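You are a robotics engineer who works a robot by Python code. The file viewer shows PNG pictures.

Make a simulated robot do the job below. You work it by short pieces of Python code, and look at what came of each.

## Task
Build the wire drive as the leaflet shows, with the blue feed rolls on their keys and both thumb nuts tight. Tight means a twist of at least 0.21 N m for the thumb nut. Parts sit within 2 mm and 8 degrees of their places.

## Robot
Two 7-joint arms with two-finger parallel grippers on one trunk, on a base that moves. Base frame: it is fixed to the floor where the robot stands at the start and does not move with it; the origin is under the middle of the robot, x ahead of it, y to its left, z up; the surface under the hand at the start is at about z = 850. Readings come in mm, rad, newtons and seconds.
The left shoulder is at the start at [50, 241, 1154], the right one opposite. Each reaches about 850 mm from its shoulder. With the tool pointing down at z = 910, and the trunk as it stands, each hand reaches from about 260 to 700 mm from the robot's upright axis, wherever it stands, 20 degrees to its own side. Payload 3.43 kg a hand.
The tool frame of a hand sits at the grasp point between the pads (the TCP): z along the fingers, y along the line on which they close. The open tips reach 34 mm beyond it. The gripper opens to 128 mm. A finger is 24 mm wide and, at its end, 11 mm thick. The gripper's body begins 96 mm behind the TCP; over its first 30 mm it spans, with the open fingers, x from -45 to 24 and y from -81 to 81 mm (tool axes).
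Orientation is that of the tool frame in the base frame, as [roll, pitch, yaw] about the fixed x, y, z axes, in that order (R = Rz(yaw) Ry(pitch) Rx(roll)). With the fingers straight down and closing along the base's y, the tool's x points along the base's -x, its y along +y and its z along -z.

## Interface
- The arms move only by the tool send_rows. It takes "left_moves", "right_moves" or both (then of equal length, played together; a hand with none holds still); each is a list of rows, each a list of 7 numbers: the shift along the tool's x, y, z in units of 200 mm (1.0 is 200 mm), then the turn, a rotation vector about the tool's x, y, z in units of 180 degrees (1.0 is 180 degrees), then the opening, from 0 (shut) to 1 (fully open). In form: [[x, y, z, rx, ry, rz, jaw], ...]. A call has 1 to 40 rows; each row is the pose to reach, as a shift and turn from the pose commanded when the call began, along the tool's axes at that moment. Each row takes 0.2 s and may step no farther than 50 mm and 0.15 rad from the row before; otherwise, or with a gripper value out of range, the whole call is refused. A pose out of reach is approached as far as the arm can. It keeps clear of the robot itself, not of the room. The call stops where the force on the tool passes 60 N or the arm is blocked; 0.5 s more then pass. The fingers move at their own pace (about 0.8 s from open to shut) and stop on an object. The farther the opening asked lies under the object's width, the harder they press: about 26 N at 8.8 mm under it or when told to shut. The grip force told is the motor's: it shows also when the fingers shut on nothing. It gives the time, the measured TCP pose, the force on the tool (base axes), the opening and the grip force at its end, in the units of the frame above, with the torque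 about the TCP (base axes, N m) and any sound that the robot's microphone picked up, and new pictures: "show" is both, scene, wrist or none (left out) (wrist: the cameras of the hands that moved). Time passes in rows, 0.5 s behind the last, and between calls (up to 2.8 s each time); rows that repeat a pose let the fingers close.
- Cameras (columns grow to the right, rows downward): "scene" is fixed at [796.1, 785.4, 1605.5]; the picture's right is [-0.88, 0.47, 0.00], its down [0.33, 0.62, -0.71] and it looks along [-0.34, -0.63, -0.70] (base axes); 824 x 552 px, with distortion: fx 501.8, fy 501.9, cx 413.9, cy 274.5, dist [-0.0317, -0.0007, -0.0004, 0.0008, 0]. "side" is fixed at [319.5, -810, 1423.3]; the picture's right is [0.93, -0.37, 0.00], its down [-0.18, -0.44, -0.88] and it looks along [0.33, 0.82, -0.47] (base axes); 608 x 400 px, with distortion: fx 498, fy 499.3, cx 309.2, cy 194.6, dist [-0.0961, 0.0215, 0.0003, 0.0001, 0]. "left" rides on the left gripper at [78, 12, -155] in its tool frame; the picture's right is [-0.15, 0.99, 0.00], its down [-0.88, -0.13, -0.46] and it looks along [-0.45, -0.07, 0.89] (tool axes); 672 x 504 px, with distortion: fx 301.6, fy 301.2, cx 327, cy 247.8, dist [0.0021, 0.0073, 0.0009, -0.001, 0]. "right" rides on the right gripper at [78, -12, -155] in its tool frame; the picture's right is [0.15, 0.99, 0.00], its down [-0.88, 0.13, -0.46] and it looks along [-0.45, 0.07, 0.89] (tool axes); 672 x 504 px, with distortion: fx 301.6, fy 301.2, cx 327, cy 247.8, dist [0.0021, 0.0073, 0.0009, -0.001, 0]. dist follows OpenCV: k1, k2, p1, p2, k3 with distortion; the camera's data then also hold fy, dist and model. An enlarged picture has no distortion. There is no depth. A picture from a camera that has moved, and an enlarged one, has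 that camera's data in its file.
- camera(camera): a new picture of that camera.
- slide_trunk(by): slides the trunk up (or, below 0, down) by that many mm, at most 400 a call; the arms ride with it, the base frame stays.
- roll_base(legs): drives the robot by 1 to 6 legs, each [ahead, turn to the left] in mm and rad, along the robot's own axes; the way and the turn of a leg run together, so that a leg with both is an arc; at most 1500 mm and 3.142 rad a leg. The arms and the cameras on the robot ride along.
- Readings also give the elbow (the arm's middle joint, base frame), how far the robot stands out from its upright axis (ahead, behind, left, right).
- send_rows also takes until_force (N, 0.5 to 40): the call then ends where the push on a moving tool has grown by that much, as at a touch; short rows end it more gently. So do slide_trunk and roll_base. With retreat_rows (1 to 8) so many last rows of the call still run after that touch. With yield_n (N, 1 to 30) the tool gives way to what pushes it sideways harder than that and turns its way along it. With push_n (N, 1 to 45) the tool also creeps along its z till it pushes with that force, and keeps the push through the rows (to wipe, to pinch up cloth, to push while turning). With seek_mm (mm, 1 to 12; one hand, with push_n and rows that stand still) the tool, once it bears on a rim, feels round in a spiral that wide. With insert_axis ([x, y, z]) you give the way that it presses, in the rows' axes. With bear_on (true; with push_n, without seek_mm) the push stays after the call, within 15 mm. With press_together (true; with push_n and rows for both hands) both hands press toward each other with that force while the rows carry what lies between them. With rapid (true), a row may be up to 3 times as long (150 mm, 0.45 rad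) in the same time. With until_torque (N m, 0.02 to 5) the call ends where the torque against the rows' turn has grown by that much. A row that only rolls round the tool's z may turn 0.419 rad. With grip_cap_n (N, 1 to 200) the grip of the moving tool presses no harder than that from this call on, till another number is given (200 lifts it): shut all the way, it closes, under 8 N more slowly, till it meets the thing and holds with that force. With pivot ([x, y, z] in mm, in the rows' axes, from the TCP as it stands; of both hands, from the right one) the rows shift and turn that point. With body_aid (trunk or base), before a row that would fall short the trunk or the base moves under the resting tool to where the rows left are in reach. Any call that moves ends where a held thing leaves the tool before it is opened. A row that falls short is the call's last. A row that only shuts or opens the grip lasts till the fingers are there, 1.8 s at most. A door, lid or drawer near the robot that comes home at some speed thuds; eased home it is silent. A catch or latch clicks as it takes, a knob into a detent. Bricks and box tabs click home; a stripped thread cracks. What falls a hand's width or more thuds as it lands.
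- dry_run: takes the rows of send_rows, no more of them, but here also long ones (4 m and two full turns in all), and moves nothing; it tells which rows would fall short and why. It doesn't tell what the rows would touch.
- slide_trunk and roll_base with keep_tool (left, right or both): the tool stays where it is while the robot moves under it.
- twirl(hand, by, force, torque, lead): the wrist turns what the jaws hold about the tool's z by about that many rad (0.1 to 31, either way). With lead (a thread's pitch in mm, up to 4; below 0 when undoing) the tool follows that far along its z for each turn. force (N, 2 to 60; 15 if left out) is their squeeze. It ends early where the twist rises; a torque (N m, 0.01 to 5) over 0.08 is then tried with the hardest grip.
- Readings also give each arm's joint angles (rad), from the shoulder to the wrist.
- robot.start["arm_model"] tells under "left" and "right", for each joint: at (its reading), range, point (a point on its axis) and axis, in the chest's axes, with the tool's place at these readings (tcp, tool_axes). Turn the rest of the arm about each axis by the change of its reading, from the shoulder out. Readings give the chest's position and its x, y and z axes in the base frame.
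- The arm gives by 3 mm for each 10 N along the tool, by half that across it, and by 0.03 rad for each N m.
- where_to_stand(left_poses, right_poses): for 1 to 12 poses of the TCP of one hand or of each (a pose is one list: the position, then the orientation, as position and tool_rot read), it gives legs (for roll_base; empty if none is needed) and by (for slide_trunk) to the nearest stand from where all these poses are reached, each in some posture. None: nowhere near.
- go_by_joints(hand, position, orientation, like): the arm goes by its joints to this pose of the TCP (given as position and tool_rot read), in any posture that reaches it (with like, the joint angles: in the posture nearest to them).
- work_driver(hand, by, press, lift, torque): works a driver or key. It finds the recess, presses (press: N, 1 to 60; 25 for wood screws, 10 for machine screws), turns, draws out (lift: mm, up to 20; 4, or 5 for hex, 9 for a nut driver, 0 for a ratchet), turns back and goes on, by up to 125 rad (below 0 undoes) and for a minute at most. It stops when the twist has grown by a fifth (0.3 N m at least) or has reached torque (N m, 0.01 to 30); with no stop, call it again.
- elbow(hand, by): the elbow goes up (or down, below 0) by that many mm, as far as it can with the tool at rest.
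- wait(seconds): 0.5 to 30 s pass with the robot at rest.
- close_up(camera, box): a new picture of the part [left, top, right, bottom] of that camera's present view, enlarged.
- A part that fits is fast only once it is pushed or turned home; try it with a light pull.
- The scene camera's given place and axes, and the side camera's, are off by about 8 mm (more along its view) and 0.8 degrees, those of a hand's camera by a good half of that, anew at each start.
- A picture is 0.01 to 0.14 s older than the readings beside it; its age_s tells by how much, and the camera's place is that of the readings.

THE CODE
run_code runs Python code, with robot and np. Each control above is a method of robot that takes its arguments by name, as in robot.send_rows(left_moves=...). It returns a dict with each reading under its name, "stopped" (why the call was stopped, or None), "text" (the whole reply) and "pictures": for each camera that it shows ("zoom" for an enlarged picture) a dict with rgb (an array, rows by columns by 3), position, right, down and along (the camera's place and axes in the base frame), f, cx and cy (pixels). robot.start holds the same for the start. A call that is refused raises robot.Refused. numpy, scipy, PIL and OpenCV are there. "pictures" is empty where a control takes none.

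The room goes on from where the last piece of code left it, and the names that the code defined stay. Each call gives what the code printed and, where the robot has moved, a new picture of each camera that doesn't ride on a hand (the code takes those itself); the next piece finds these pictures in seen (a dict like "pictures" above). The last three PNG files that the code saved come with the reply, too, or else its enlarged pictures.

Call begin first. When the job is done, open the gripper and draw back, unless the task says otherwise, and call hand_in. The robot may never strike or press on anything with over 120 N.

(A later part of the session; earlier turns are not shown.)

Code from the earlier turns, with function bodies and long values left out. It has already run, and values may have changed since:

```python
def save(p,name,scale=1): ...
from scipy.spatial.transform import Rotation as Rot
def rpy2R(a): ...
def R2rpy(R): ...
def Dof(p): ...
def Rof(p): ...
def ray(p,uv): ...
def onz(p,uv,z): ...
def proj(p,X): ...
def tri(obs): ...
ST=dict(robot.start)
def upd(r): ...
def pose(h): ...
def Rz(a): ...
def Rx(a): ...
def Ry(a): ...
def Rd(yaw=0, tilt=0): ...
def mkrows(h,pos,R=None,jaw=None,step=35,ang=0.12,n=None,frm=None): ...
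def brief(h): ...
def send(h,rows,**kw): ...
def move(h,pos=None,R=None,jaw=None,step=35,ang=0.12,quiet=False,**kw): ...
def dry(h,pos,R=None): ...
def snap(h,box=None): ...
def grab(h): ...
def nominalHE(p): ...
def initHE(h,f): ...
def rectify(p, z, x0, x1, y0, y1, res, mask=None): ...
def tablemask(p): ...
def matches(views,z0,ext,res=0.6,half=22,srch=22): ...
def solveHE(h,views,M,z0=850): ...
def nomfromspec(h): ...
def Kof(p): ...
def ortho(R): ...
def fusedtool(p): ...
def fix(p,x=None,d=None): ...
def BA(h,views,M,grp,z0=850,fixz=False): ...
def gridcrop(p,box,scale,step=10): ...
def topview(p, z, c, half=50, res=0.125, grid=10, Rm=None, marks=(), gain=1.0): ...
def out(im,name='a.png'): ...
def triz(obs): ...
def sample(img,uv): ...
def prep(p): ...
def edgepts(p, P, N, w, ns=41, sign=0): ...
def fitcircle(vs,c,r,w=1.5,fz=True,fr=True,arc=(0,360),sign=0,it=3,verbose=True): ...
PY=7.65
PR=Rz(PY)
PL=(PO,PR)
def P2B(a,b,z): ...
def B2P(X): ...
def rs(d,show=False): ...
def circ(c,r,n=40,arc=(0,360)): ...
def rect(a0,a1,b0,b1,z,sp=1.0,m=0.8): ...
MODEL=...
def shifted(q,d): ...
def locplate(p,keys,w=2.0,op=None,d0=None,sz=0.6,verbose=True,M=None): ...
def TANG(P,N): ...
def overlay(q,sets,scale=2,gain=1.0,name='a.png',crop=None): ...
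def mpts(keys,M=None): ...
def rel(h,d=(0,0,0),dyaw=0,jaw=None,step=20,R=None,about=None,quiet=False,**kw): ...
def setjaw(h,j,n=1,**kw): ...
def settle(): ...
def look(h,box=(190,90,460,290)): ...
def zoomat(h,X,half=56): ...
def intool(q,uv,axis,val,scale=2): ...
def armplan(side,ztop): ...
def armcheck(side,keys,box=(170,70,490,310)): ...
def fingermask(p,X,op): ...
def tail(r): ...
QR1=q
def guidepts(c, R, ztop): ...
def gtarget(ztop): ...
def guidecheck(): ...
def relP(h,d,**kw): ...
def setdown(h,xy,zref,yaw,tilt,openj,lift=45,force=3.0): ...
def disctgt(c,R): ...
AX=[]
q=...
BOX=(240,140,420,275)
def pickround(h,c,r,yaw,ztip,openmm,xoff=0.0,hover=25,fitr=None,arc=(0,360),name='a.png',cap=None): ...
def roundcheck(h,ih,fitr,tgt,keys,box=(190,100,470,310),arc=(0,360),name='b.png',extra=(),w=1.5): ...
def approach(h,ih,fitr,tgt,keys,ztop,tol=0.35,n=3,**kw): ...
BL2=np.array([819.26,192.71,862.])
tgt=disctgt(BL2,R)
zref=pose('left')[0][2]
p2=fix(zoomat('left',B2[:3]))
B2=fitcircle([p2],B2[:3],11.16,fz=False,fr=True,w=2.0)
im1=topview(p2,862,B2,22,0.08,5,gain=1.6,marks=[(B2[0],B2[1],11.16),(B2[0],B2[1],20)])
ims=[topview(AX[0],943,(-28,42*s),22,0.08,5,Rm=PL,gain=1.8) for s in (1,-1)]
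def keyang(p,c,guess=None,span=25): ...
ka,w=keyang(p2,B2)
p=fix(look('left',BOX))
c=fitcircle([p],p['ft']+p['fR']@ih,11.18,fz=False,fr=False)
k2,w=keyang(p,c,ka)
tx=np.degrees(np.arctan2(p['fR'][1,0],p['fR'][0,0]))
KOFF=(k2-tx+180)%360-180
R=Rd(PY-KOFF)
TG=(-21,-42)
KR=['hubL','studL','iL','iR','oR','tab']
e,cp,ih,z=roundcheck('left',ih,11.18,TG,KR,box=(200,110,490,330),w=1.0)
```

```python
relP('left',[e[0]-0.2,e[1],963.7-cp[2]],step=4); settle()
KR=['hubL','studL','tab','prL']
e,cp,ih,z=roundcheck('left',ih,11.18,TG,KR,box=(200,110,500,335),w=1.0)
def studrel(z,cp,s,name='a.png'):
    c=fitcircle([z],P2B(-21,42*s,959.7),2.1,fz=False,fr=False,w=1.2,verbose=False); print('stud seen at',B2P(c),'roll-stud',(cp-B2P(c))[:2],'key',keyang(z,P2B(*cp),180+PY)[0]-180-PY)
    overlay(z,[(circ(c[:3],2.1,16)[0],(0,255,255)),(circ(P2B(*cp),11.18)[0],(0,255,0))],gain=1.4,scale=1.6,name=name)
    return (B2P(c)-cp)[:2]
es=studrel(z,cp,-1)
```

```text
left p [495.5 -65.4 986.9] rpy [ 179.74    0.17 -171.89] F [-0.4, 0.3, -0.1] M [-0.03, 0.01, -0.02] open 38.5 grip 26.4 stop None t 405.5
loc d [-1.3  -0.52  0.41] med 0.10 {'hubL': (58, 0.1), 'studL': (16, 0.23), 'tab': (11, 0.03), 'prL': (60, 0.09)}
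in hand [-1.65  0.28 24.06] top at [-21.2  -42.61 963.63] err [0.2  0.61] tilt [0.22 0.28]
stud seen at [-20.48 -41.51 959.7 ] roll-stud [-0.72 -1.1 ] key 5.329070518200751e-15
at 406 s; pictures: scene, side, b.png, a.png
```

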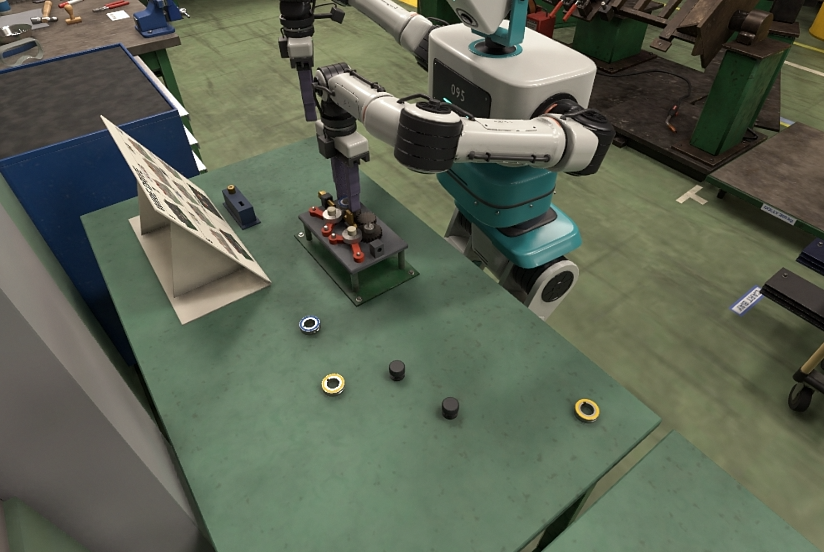

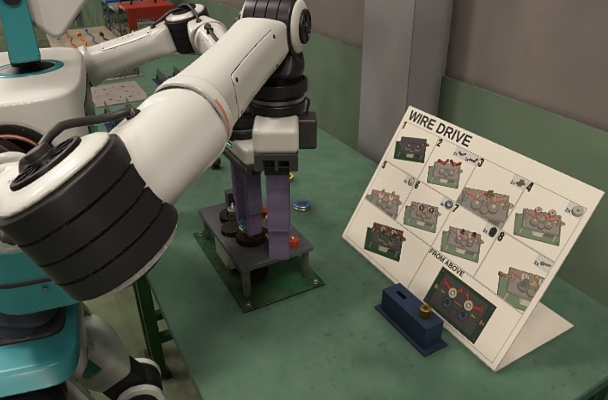

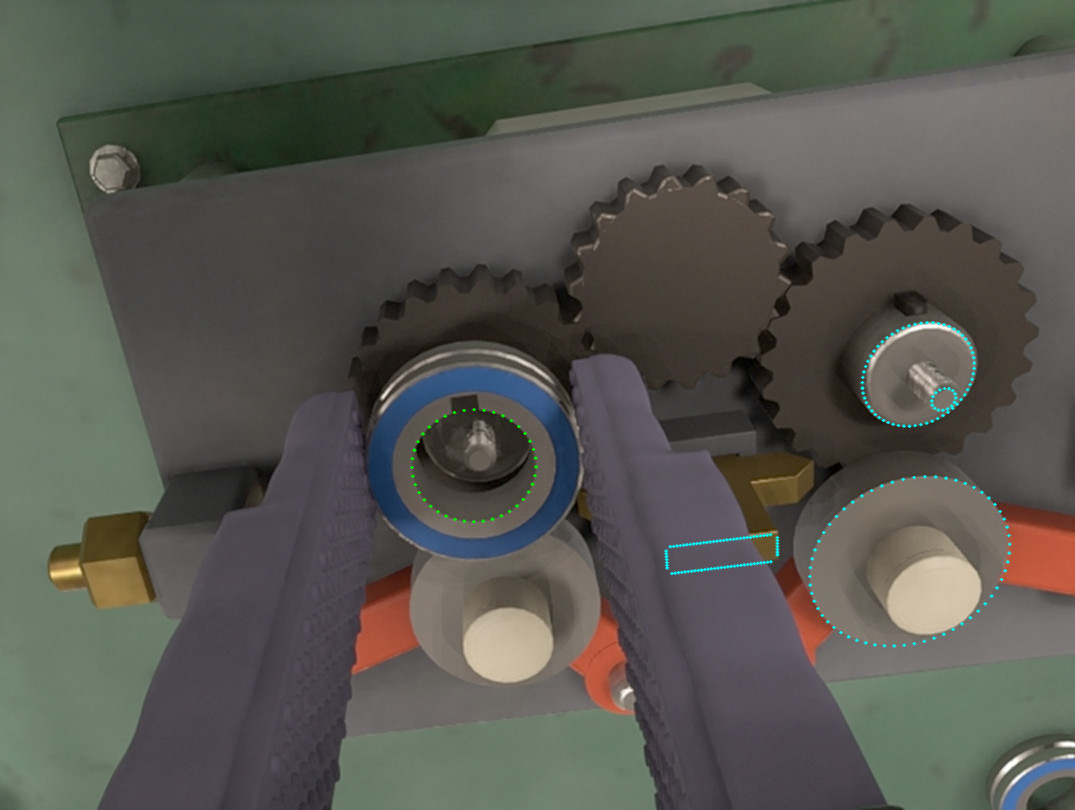

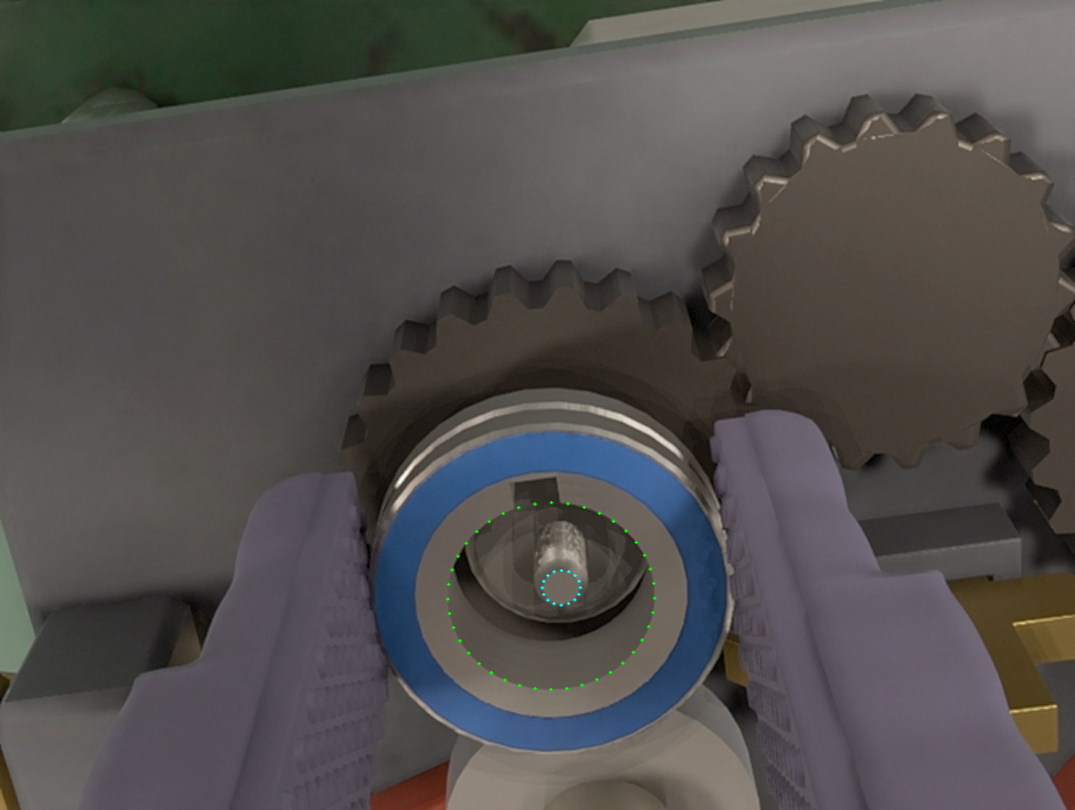

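```python
relP('left',[0.4,0.8,-0.8],quiet=True); settle()
e,cp,ih,z=roundcheck('left',ih,11.18,TG,KR,box=(200,110,500,335),w=1.0); es=studrel(z,cp,-1)
if np.linalg.norm((e+es)/2)<0.8:
    r=rel('left',[0,0,-(cp[2]-948)-3],step=0.6,until_force=5.0); tail(r); settle()
    e,cp,ih,z=roundcheck('left',ih,11.18,TG,KR,box=(200,110,500,335),w=1.0); es=studrel(z,cp,-1)
```

```text
loc d [-0.9   0.27  0.36] med 0.10 {'hubL': (59, 0.07), 'studL': (16, 0.22), 'tab': (10, 0.05), 'prL': (60, 0.11)}
in hand [-1.65  0.28 24.06] top at [-20.56 -41.88 963.47] err [-0.44 -0.12] tilt [0.2  0.25]
stud seen at [-20.57 -41.69 959.7 ] roll-stud [ 0.01 -0.19] key -0.12499999999999467
TEXT: time: 413.0 | stopped: stopped in row 27 (left hand): the force on the tool changed by as much as was asked; the commanded pose now lies on the row's line, as far along as the tool got
left p [494.1 -64.5 972.9] rpy [ 179.74    0.17 -171.89] F [-0.2, 0.4, 0.0] M [0.0, 0.03, -0.02] open 38.5 grip 25.6 stop stopped in row 27 (left hand): the force on the tool changed by as much as was asked; the commanded pose now lies on the row's line, as far along as the tool got t 413.0
>> stopped in row 27 (left hand): the force on the tool changed by as much as was asked; the commanded pose now lies on the row's line, as far along as the tool got
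loc d [-0.17 -0.65  0.44] med 0.12 {'hubL': (59, 0.1), 'studL': (15, 0.2), 'tab': (6, 0.01), 'prL': (59, 0.13)}
in hand [-1.66  0.28 24.06] top at [-20.7  -41.59 949.21] err [-0.3  -0.41] tilt [0.23 0.32]
stud seen at [-20.44 -41.43 959.7 ] roll-stud [-0.26 -0.15] key 5.329070518200751e-15
at 413 s; pictures: scene, side, b.png, a.png
```

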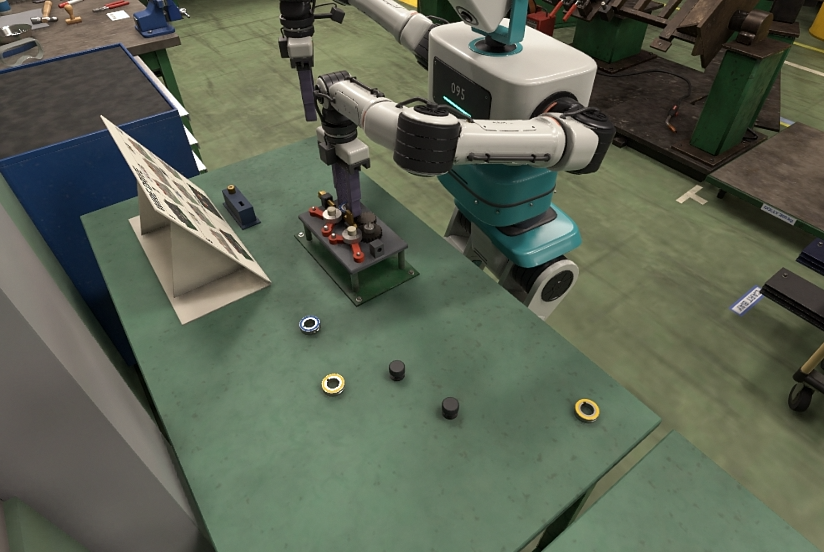

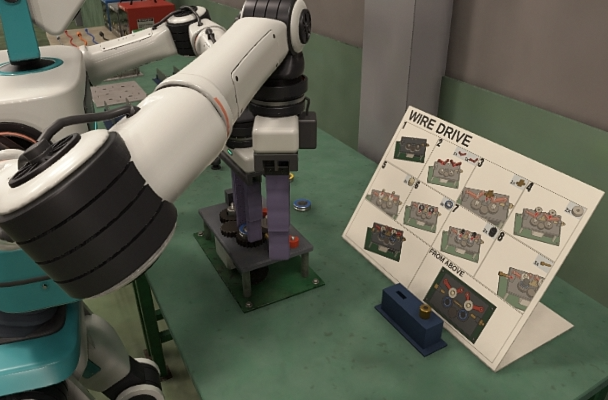

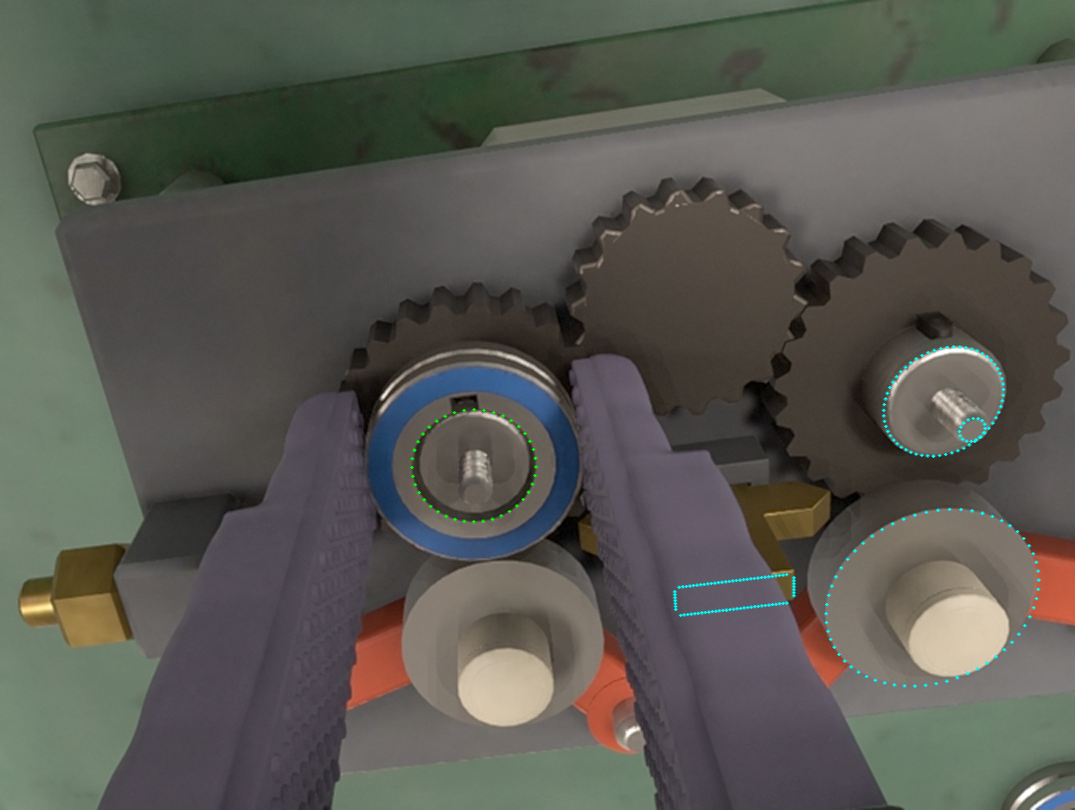

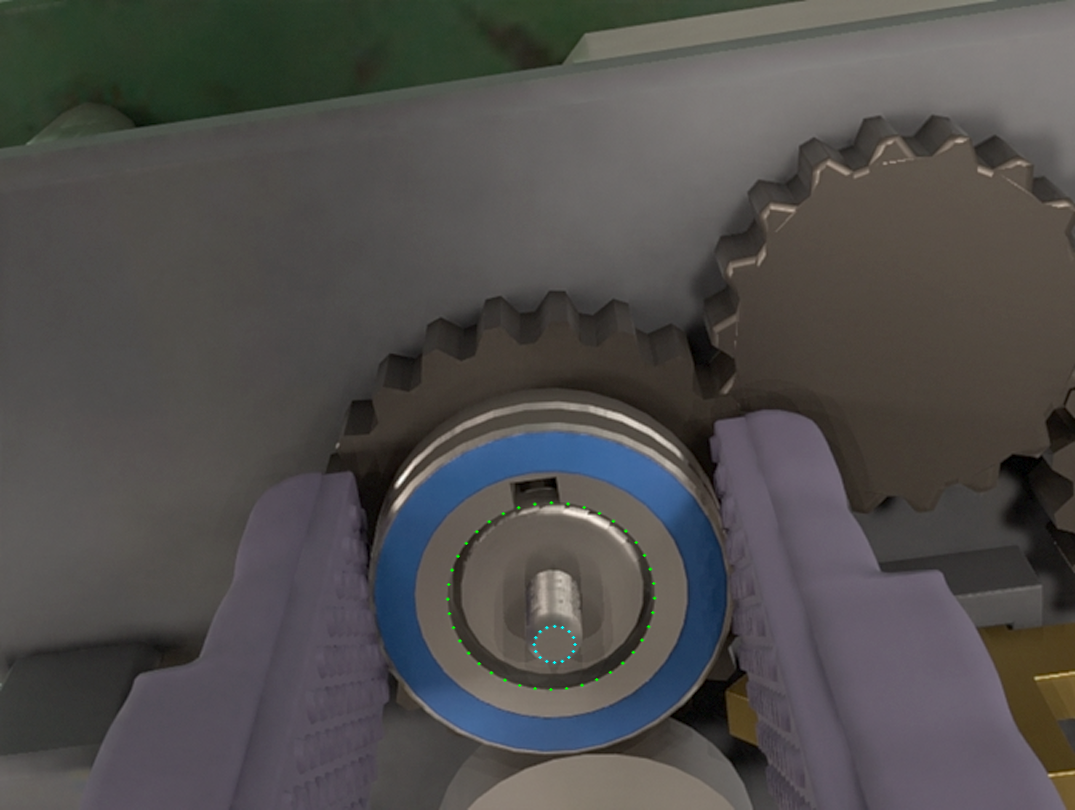

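```python
r=rel('left',[0,0,-4],step=0.5,until_force=10.0); tail(r); settle()
e,cp,ih,z=roundcheck('left',ih,11.18,TG,KR,box=(200,110,500,335),w=1.0)
rel('left',[0,0,3],quiet=True)
setjaw('left',47/128,n=2)
rel('left',[0,0,30],step=6,quiet=True); rel('left',[0,0,45],step=20,quiet=True)
move('left',[660,135,1020],Rd(-60),jaw=0.46,quiet=True)
move('left',[672,135,945],Rd(-90)); settle()
p=fix(look('left',BOX))
g=p['rgb'].astype(int); m=((g[...,2]>g[...,0]+35)&(g[...,2]>g[...,1]+15)); vv,uu=np.nonzero(m)
B1=fitcircle([p],onz(p,((uu.min()+uu.max())/2,(vv.min()+vv.max())/2),862),11.18,fz=False,fr=False,w=1.5)
ka,w=keyang(p,B1); print(ka,w)
out(topview(p,862,B1,22,0.08,5,gain=1.6,marks=[(B1[0],B1[1],11.18),(B1[0]+12.6*np.cos(np.radians(ka)),B1[1]+12.6*np.sin(np.radians(ka)),1)]),'a.png')
```

```text
left p [494.  -64.5 972.8] rpy [-179.97    0.11 -171.83] F [-0.4, 1.3, 9.1] M [-0.08, 0.09, -0.02] open 38.5 grip 25.9 stop None t 415.3
loc d [-0.55 -0.62 -0.03] med 0.12 {'hubL': (60, 0.1), 'studL': (15, 0.25), 'tab': (9, 0.02), 'prL': (60, 0.12)}
in hand [-1.65  0.28 24.06] top at [-21.19 -41.97 949.98] err [ 0.19 -0.03] tilt [0.16 0.01]
left p [495.  -65.3 973.1] rpy [ 179.79    0.11 -171.94] F [0.4, -0.5, 0.1] M [-0.01, 0.0, 0.02] open 46.5 grip 0.1 stop None t 417.0
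left p [672.4 134.  944.6] rpy [179.56  -0.34  90.13] F [0.2, 0.1, 0.9] M [-0.01, 0.02, 0.0] open 58.5 grip 0.0 stop None t 423.2
circle [671.08 135.3  862.    11.18] medres 0.03 72
367.0 22.0
at 424 s; pictures: scene, side, b.png, a.png
```

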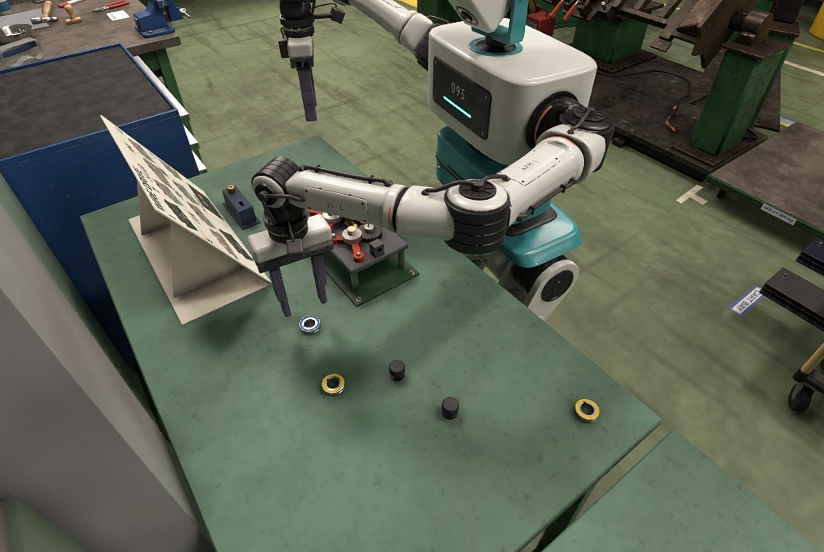

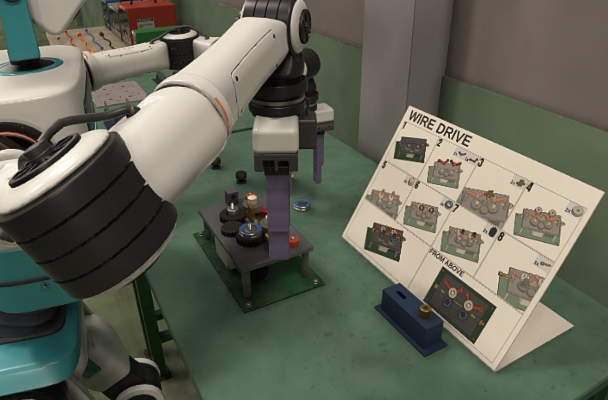

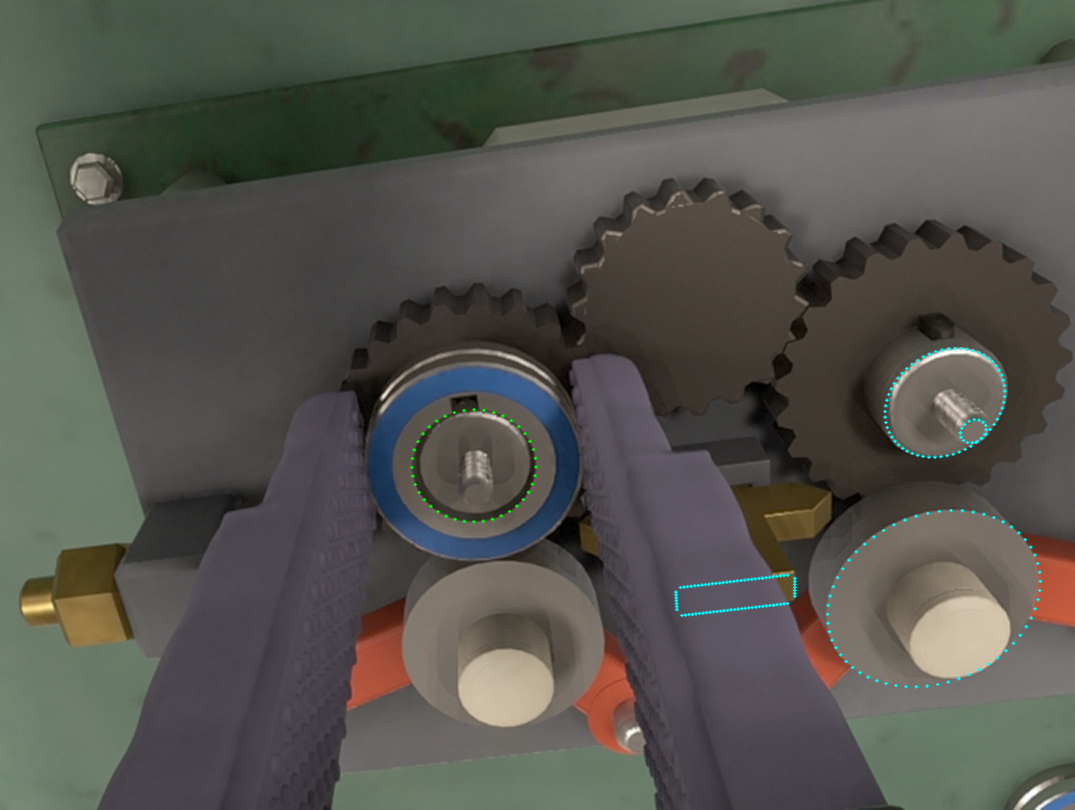

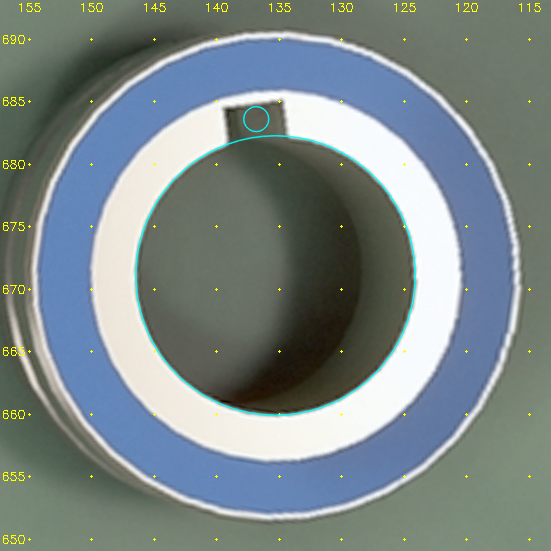

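```python
ka=7.0
dry('left',[671,135,935],Rd(ka-180))
ih=pickround('left',B1,20,ka-180,853.5,56,xoff=-2,fitr=11.18)
rel('left',[0,0,20],step=5,quiet=True); settle()
p=fix(look('left',BOX)); c=fitcircle([p],p['ft']+p['fR']@ih,11.18,fz=False,fr=False); k2,w=keyang(p,c,ka)
tx=np.degrees(np.arctan2(p['fR'][1,0],p['fR'][0,0])); KOFF=(k2-tx+180)%360-180; print('keyway rel tool x',KOFF,w)
rel('left',[0,0,60],step=20,quiet=True)
move('left',[600,180,1040],Rd(-80),step=25,quiet=True)
R=Rd(PY-KOFF); TG=(-21,42)
move('left',P2B(*TG,1018)-R@ih,R,step=25,quiet=True)
move('left',P2B(*TG,990)-R@ih,R,step=8); settle()
MODEL['boreR']=circ((-21,-42,949.3),11.18,60); MODEL['blueR']=circ((-21,-42,949.3),14.7,60)
KL=['blueR','studR','block','prR']
e,cp,ih,z=roundcheck('left',ih,11.18,TG,KL,box=(170,110,470,335),w=1.0)
print('key',keyang(z,P2B(*cp),180+PY)[0]-180-PY)
```

```text
every row is in reach
circle [672.23 134.85 862.    11.18] medres 0.06 72
left p [674.1 134.6 886.5] rpy [-179.91    0.17    6.88] F [0.1, -1.8, -0.1] M [-0.03, -0.02, 0.04] open 56.7 grip 0.0 stop None t 430.1
left p [674.2 134.6 886.9] rpy [-179.91    0.11    6.88] F [0.4, 0.2, -0.4] M [0.01, -0.01, 0.02] open 38.4 grip 26.4 stop None t 431.8
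circle [672.62 134.47 862.    11.18] medres 0.09 72
in hand [-2.28  0.29 24.42] tcp [674.89 135.   886.41]
circle [672.98 134.8  883.41  11.18] medres 0.07 72
keyway rel tool x 0.16366953325891131 22.0
left p [ 479.9   19.  1014.7] rpy [ 179.62    0.29 -172.46] F [0.0, -0.2, -0.9] M [0.02, -0.01, 0.06] open 38.4 grip 26.0 stop None t 442.6
loc d [-0.08 -1.53  0.98] med 0.08 {'blueR': (60, 0.05), 'studR': (16, 0.23), 'block': (59, 0.05), 'prR': (35, 0.18)}
in hand [-2.41  0.29 24.42] top at [-23.45  41.18 991.05] err [2.45 0.82] tilt [0.32 0.46]
key -0.37499999999999467
at 443 s; pictures: scene, side, a.png, b.png
```

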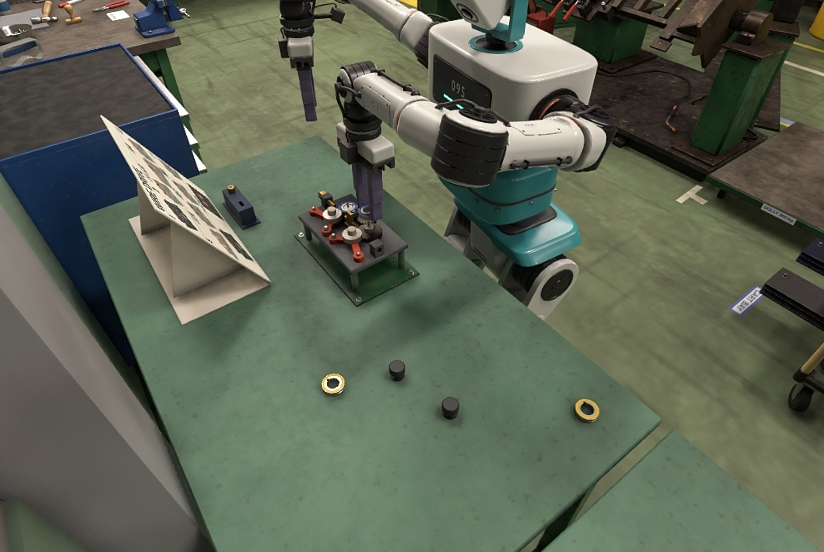

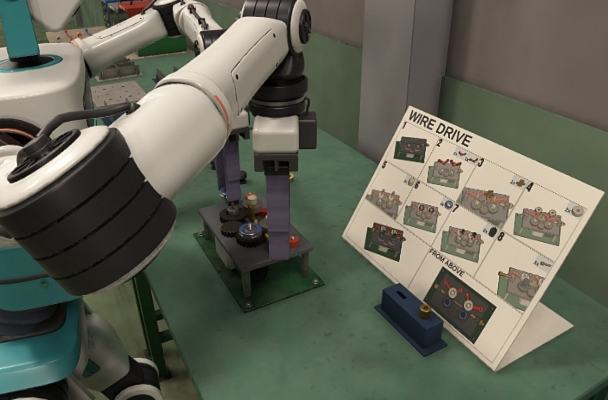

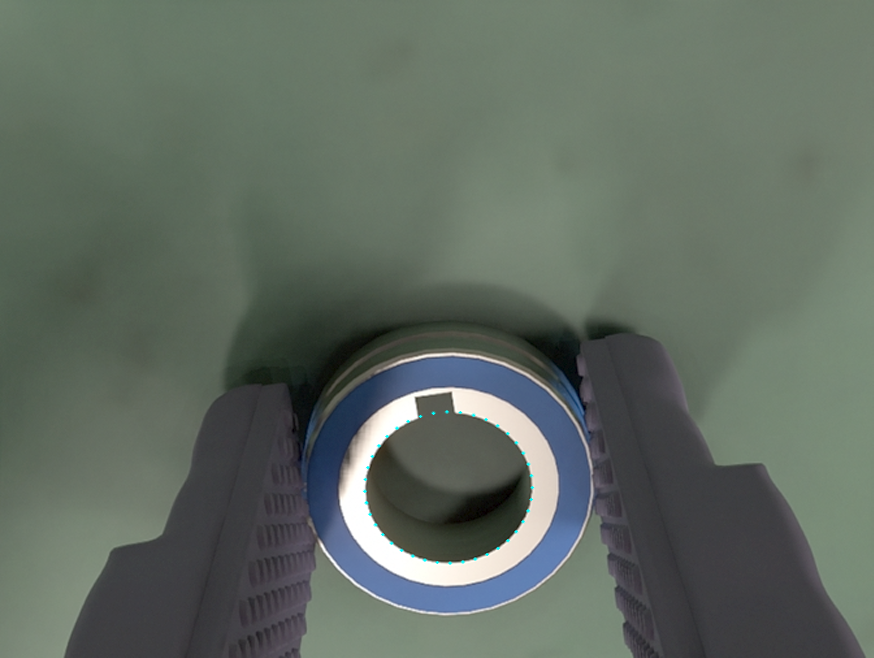

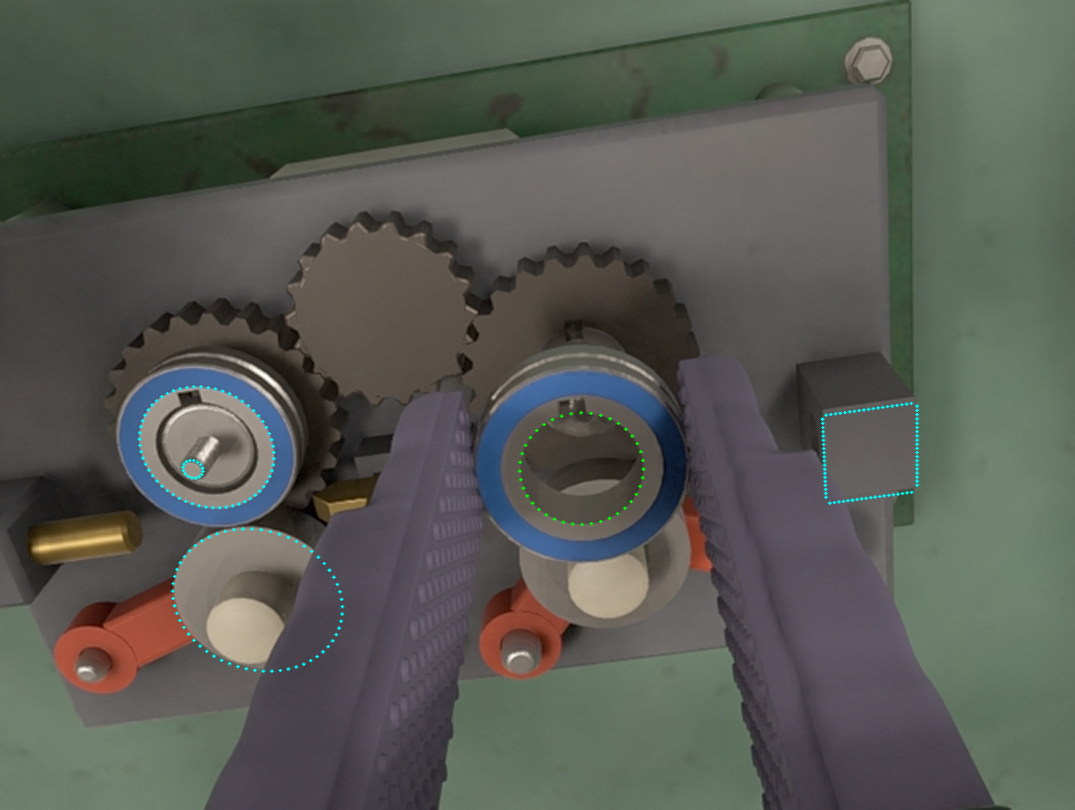

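```python
Rc=Rot.from_rotvec(0.6*Rot.from_matrix(Rd(PY-KOFF)@z['fR'].T).as_rotvec()).as_matrix()
rel('left',PR@np.array([e[0]-0.2,e[1],964-cp[2]]),R=Rc,about=P2B(*cp),step=4); settle()
for i in range(3):
    e,cp,ih,z=roundcheck('left',ih,11.18,TG,KL,box=(170,110,470,335),w=1.0); es=studrel(z,cp,1)
    ee=(e+es)/2-[0.1,0]
    if np.linalg.norm(ee)<0.5: break
    relP('left',[0.75*ee[0],0.75*ee[1],-0.4],quiet=True); settle()
```

```text
left p [482.7  18.3 987. ] rpy [ 179.97    0.06 -172.46] F [-0.4, 0.0, -0.9] M [-0.04, 0.04, 0.01] open 38.4 grip 26.0 stop None t 444.9
loc d [-0.21  0.01  0.77] med 0.08 {'blueR': (60, 0.05), 'studR': (16, 0.2), 'block': (63, 0.09), 'prR': (36, 0.18)}
in hand [-2.41  0.28 24.42] top at [-20.57  42.11 963.3 ] err [-0.43 -0.11] tilt [0.07 0.05]
stud seen at [-21.12  41.93 959.7 ] roll-stud [0.55 0.17] key 5.329070518200751e-15
loc d [-0.51 -0.65  0.03] med 0.09 {'blueR': (59, 0.05), 'studR': (16, 0.16), 'block': (57, 0.07), 'prR': (38, 0.16)}
in hand [-2.41  0.27 24.42] top at [-21.22  42.83 963.33] err [ 0.22 -0.83] tilt [0.11 0.06]
stud seen at [-20.97  41.91 959.7 ] roll-stud [-0.25  0.92] key -0.12499999999999467
loc d [-1.33 -0.52  0.23] med 0.10 {'blueR': (60, 0.06), 'studR': (16, 0.22), 'block': (63, 0.11), 'prR': (38, 0.1)}
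in hand [-2.39  0.27 24.42] top at [-21.01  41.34 963.03] err [0.01 0.66] tilt [0.1  0.06]
stud seen at [-20.97  41.91 959.7 ] roll-stud [-0.05 -0.57] key -0.24999999999999467
at 448 s; pictures: scene, side, b.png, a.png
```

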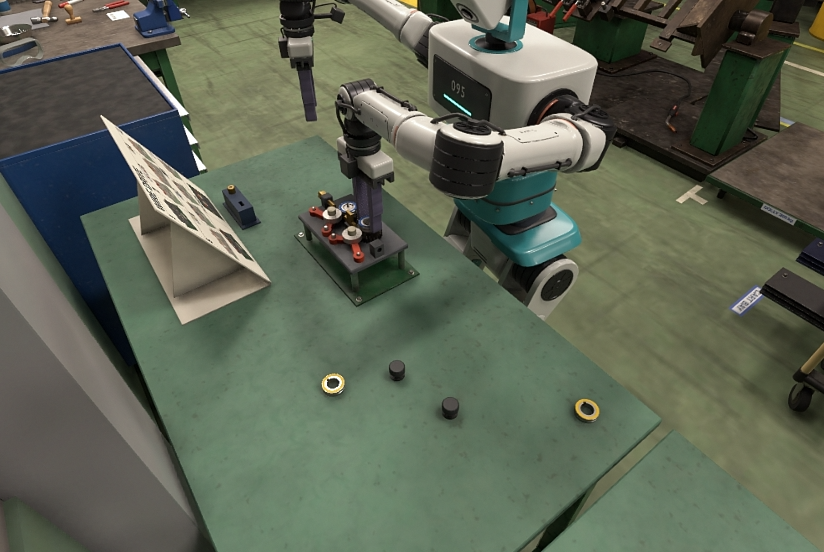

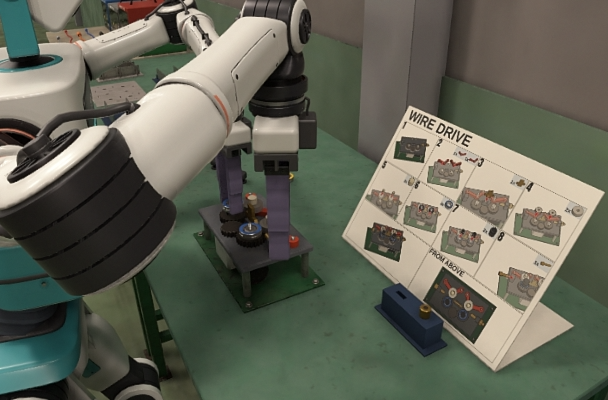

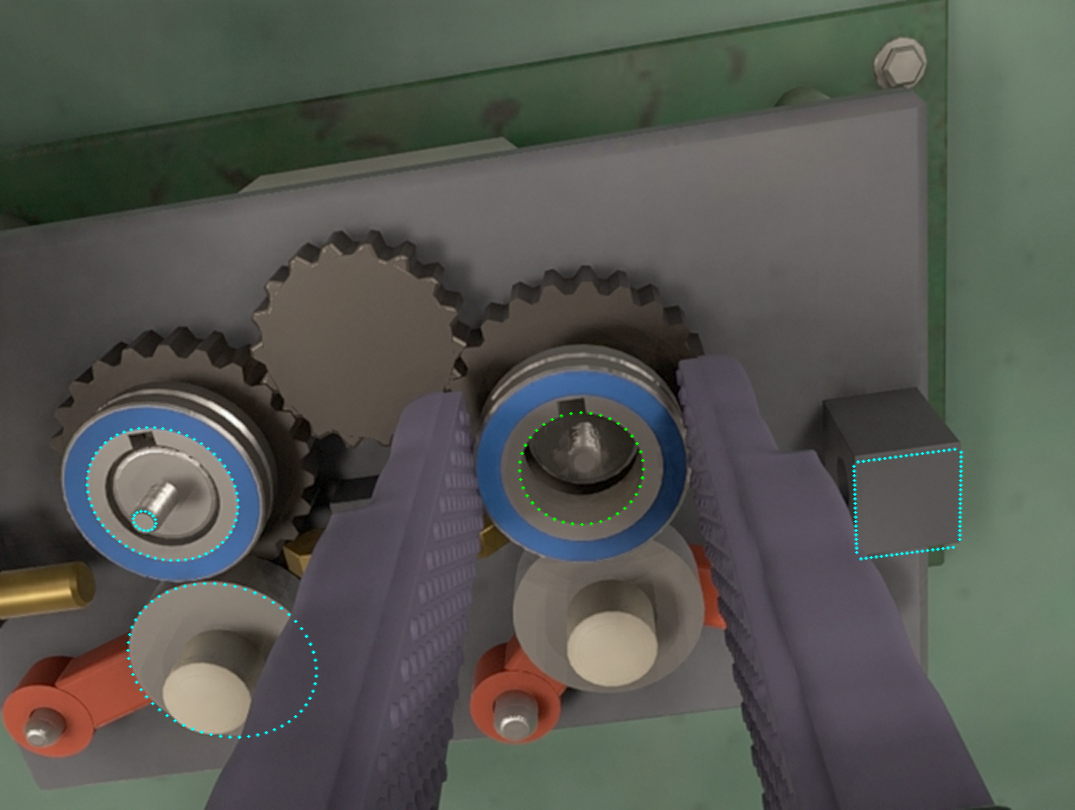

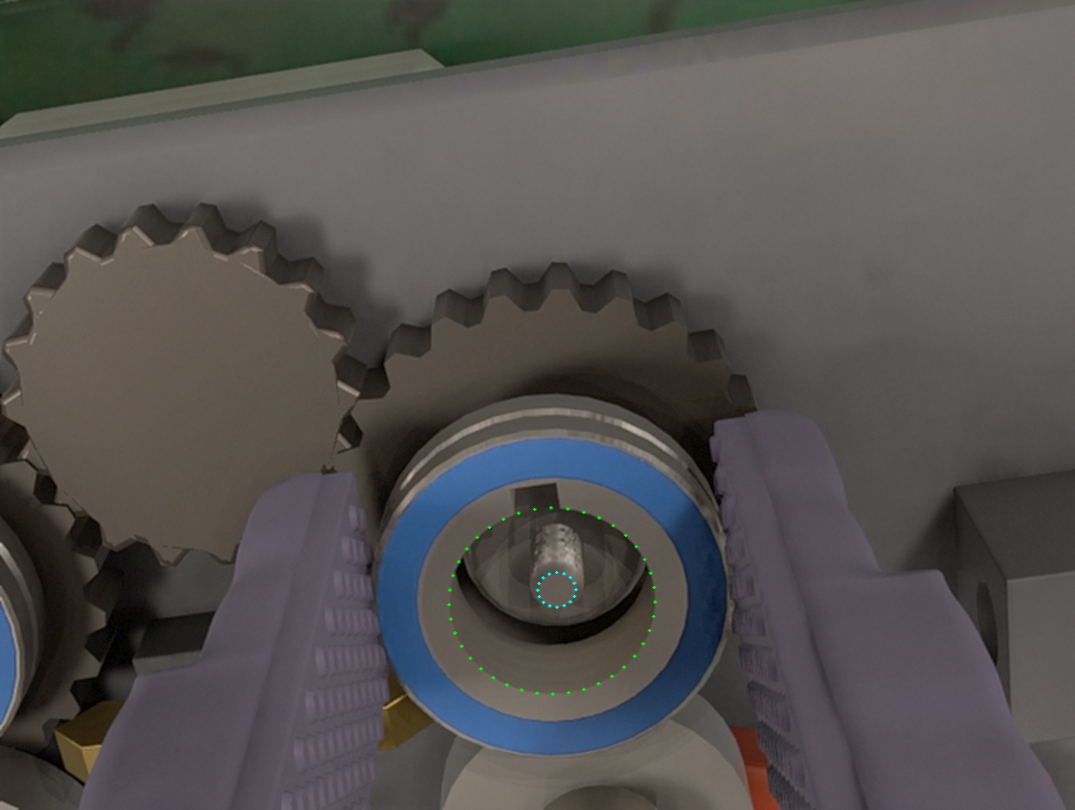

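```python
e,cp,ih,z=roundcheck('left',ih,11.18,TG,KL,box=(170,110,470,335),w=1.0); es=studrel(z,cp,1)
r=rel('left',[0,0,-(cp[2]-949)-3.5],step=0.6,until_force=5.0); tail(r); settle()
e,cp,ih,z=roundcheck('left',ih,11.18,TG,KL,box=(170,110,470,335),w=1.0); es=studrel(z,cp,1)
```

```text
loc d [-1.35 -0.47  0.23] med 0.10 {'blueR': (60, 0.06), 'studR': (15, 0.17), 'block': (64, 0.12), 'prR': (38, 0.16)}
in hand [-2.4   0.28 24.42] top at [-21.02  41.46 962.73] err [0.02 0.54] tilt [0.1  0.06]
stud seen at [-21.   41.9 959.7] roll-stud [-0.01 -0.44] key -0.12499999999999467
TEXT: time: 453.8 | stopped: stopped in row 25 (left hand): the force on the tool changed by as much as was asked; the commanded pose now lies on the row's line, as far along as the tool got
left p [483.2  18.4 974.5] rpy [ 179.97    0.11 -172.46] F [0.2, 0.2, -0.3] M [0.0, -0.02, 0.03] open 38.4 grip 25.9 stop stopped in row 25 (left hand): the force on the tool changed by as much as was asked; the commanded pose now lies on the row's line, as far along as the tool got t 453.8
>> stopped in row 25 (left hand): the force on the tool changed by as much as was asked; the commanded pose now lies on the row's line, as far along as the tool got
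loc d [-1.29 -0.56  0.49] med 0.07 {'blueR': (60, 0.04), 'studR': (16, 0.19), 'block': (58, 0.06), 'prR': (35, 0.15)}
in hand [-2.36  0.31 24.42] top at [-21.85  42.16 950.44] err [ 0.85 -0.16] tilt [ 0.1  -0.01]
stud seen at [-20.89  41.98 959.7 ] roll-stud [-0.96  0.18] key 5.329070518200751e-15
at 454 s; pictures: scene, side, b.png, a.png
```

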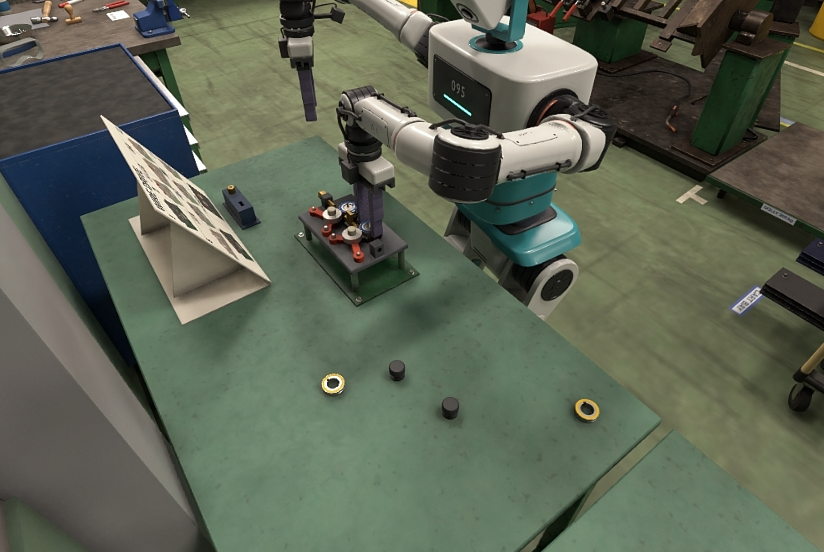

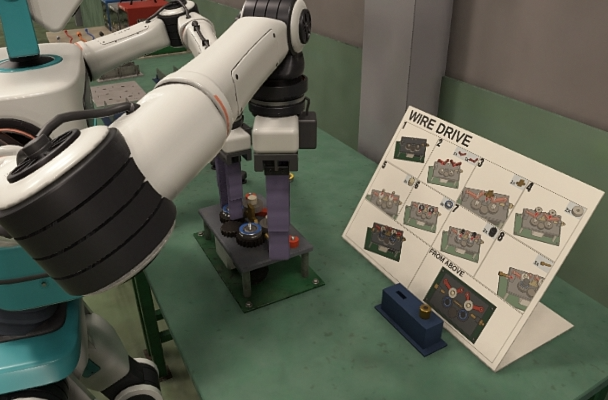

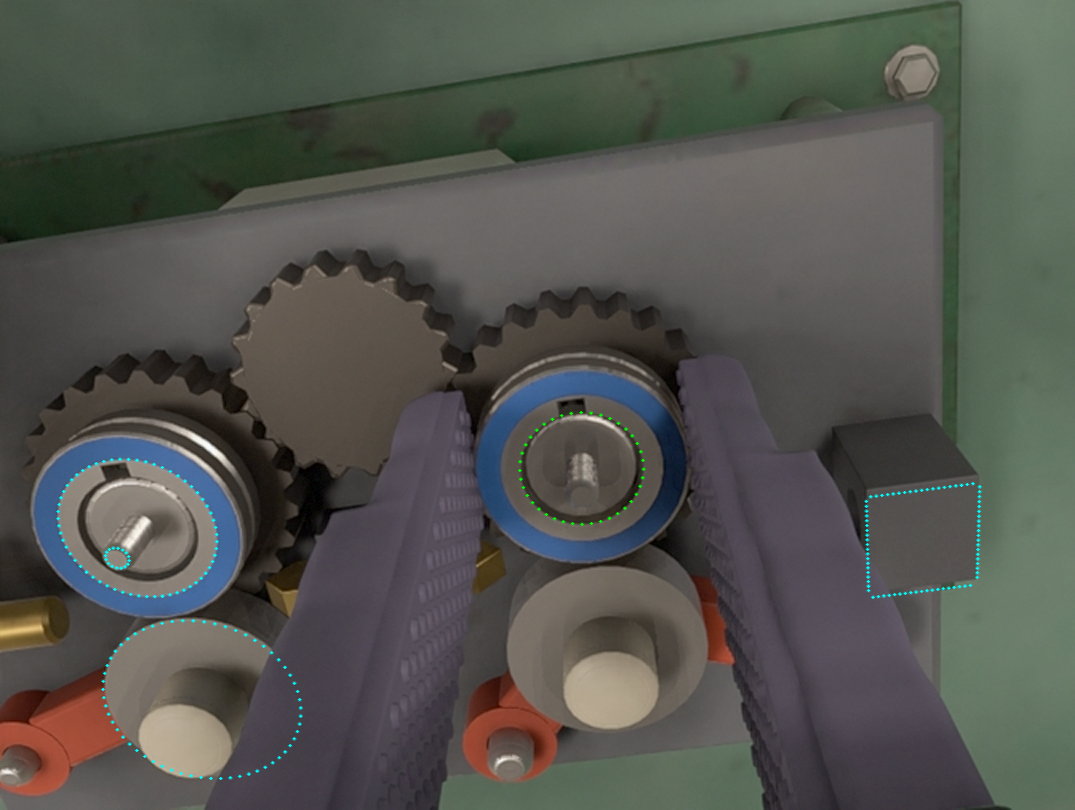

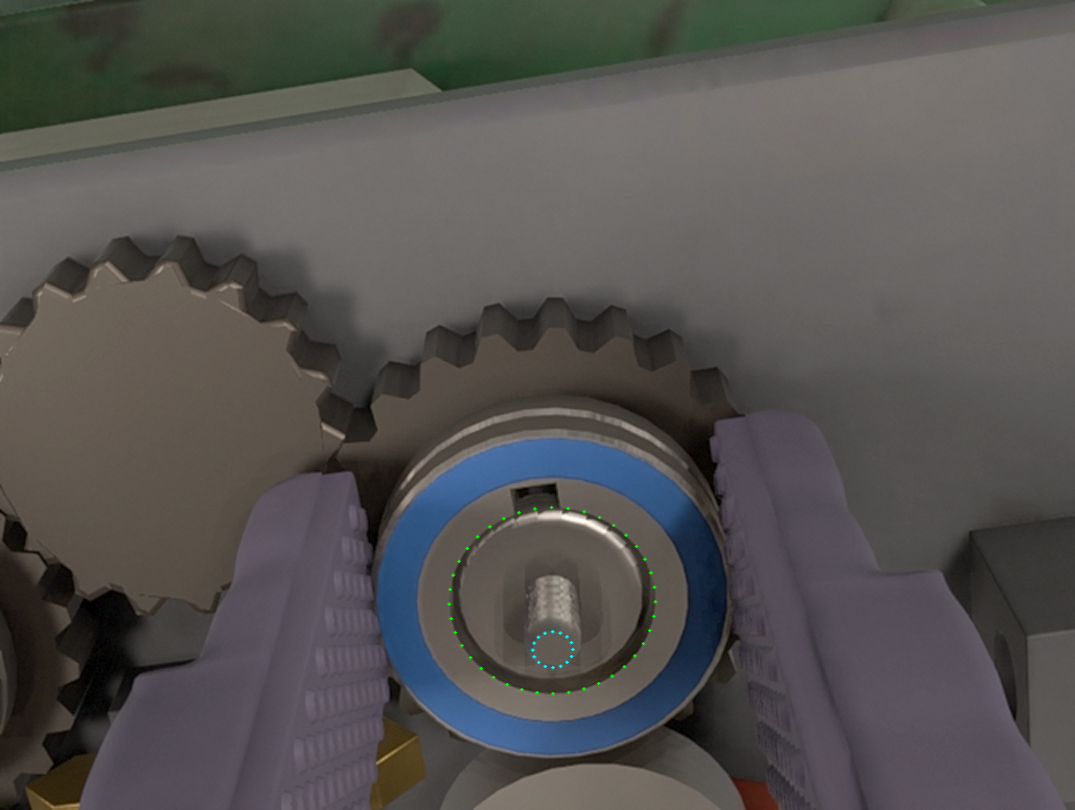

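```python
r=rel('left',[0,0,-4],step=0.5,until_force=10.0); tail(r)
rel('left',[0,0,3],quiet=True)
setjaw('left',47/128,n=2)
rel('left',[0,0,30],step=6,quiet=True); rel('left',[0,0,45],step=20,quiet=True)
move('left',[572,314,1020],Rd(-80),jaw=0.4,quiet=True)
move('left',[572,300,935],Rd(-80)); settle(); NA=fix(zoomat('left',[572,314,868]))
move('left',[572,314,935],Rd(8.9)); settle(); NB=fix(zoomat('left',[572,314,868]))
out(np.hstack([topview(NA,876,(572,314),25,0.08,5,gain=2.0),topview(NB,876,(572,314),25,0.08,5,gain=2.0)]))
out(np.hstack([topview(NA,850,(572,314),25,0.08,5,gain=2.0),topview(NB,850,(572,314),25,0.08,5,gain=2.0)]),'b.png')
```

```text
left p [483.2  18.4 974.5] rpy [-179.91    0.11 -172.57] F [-0.6, 1.4, 9.4] M [0.01, 0.01, -0.03] open 38.4 grip 26.4 stop None t 456.2
left p [482.3  18.7 973.6] rpy [ 180.02    0.06 -172.57] F [0.3, -0.7, -0.3] M [0.01, 0.0, -0.01] open 46.3 grip 0.1 stop None t 457.6
left p [573.5 299.6 935.4] rpy [-179.97   -0.23   99.92] F [-0.5, 0.4, -0.6] M [0.0, 0.03, -0.01] open 51.2 grip 0.0 stop None t 464.0
left p [570.5 313.8 935. ] rpy [ 180.02   -0.29 -170.74] F [-0.8, 0.2, 0.0] M [0.03, 0.0, 0.0] open 51.2 grip 0.1 stop None t 467.5
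at 468 s; pictures: scene, side, a.png, b.png
```

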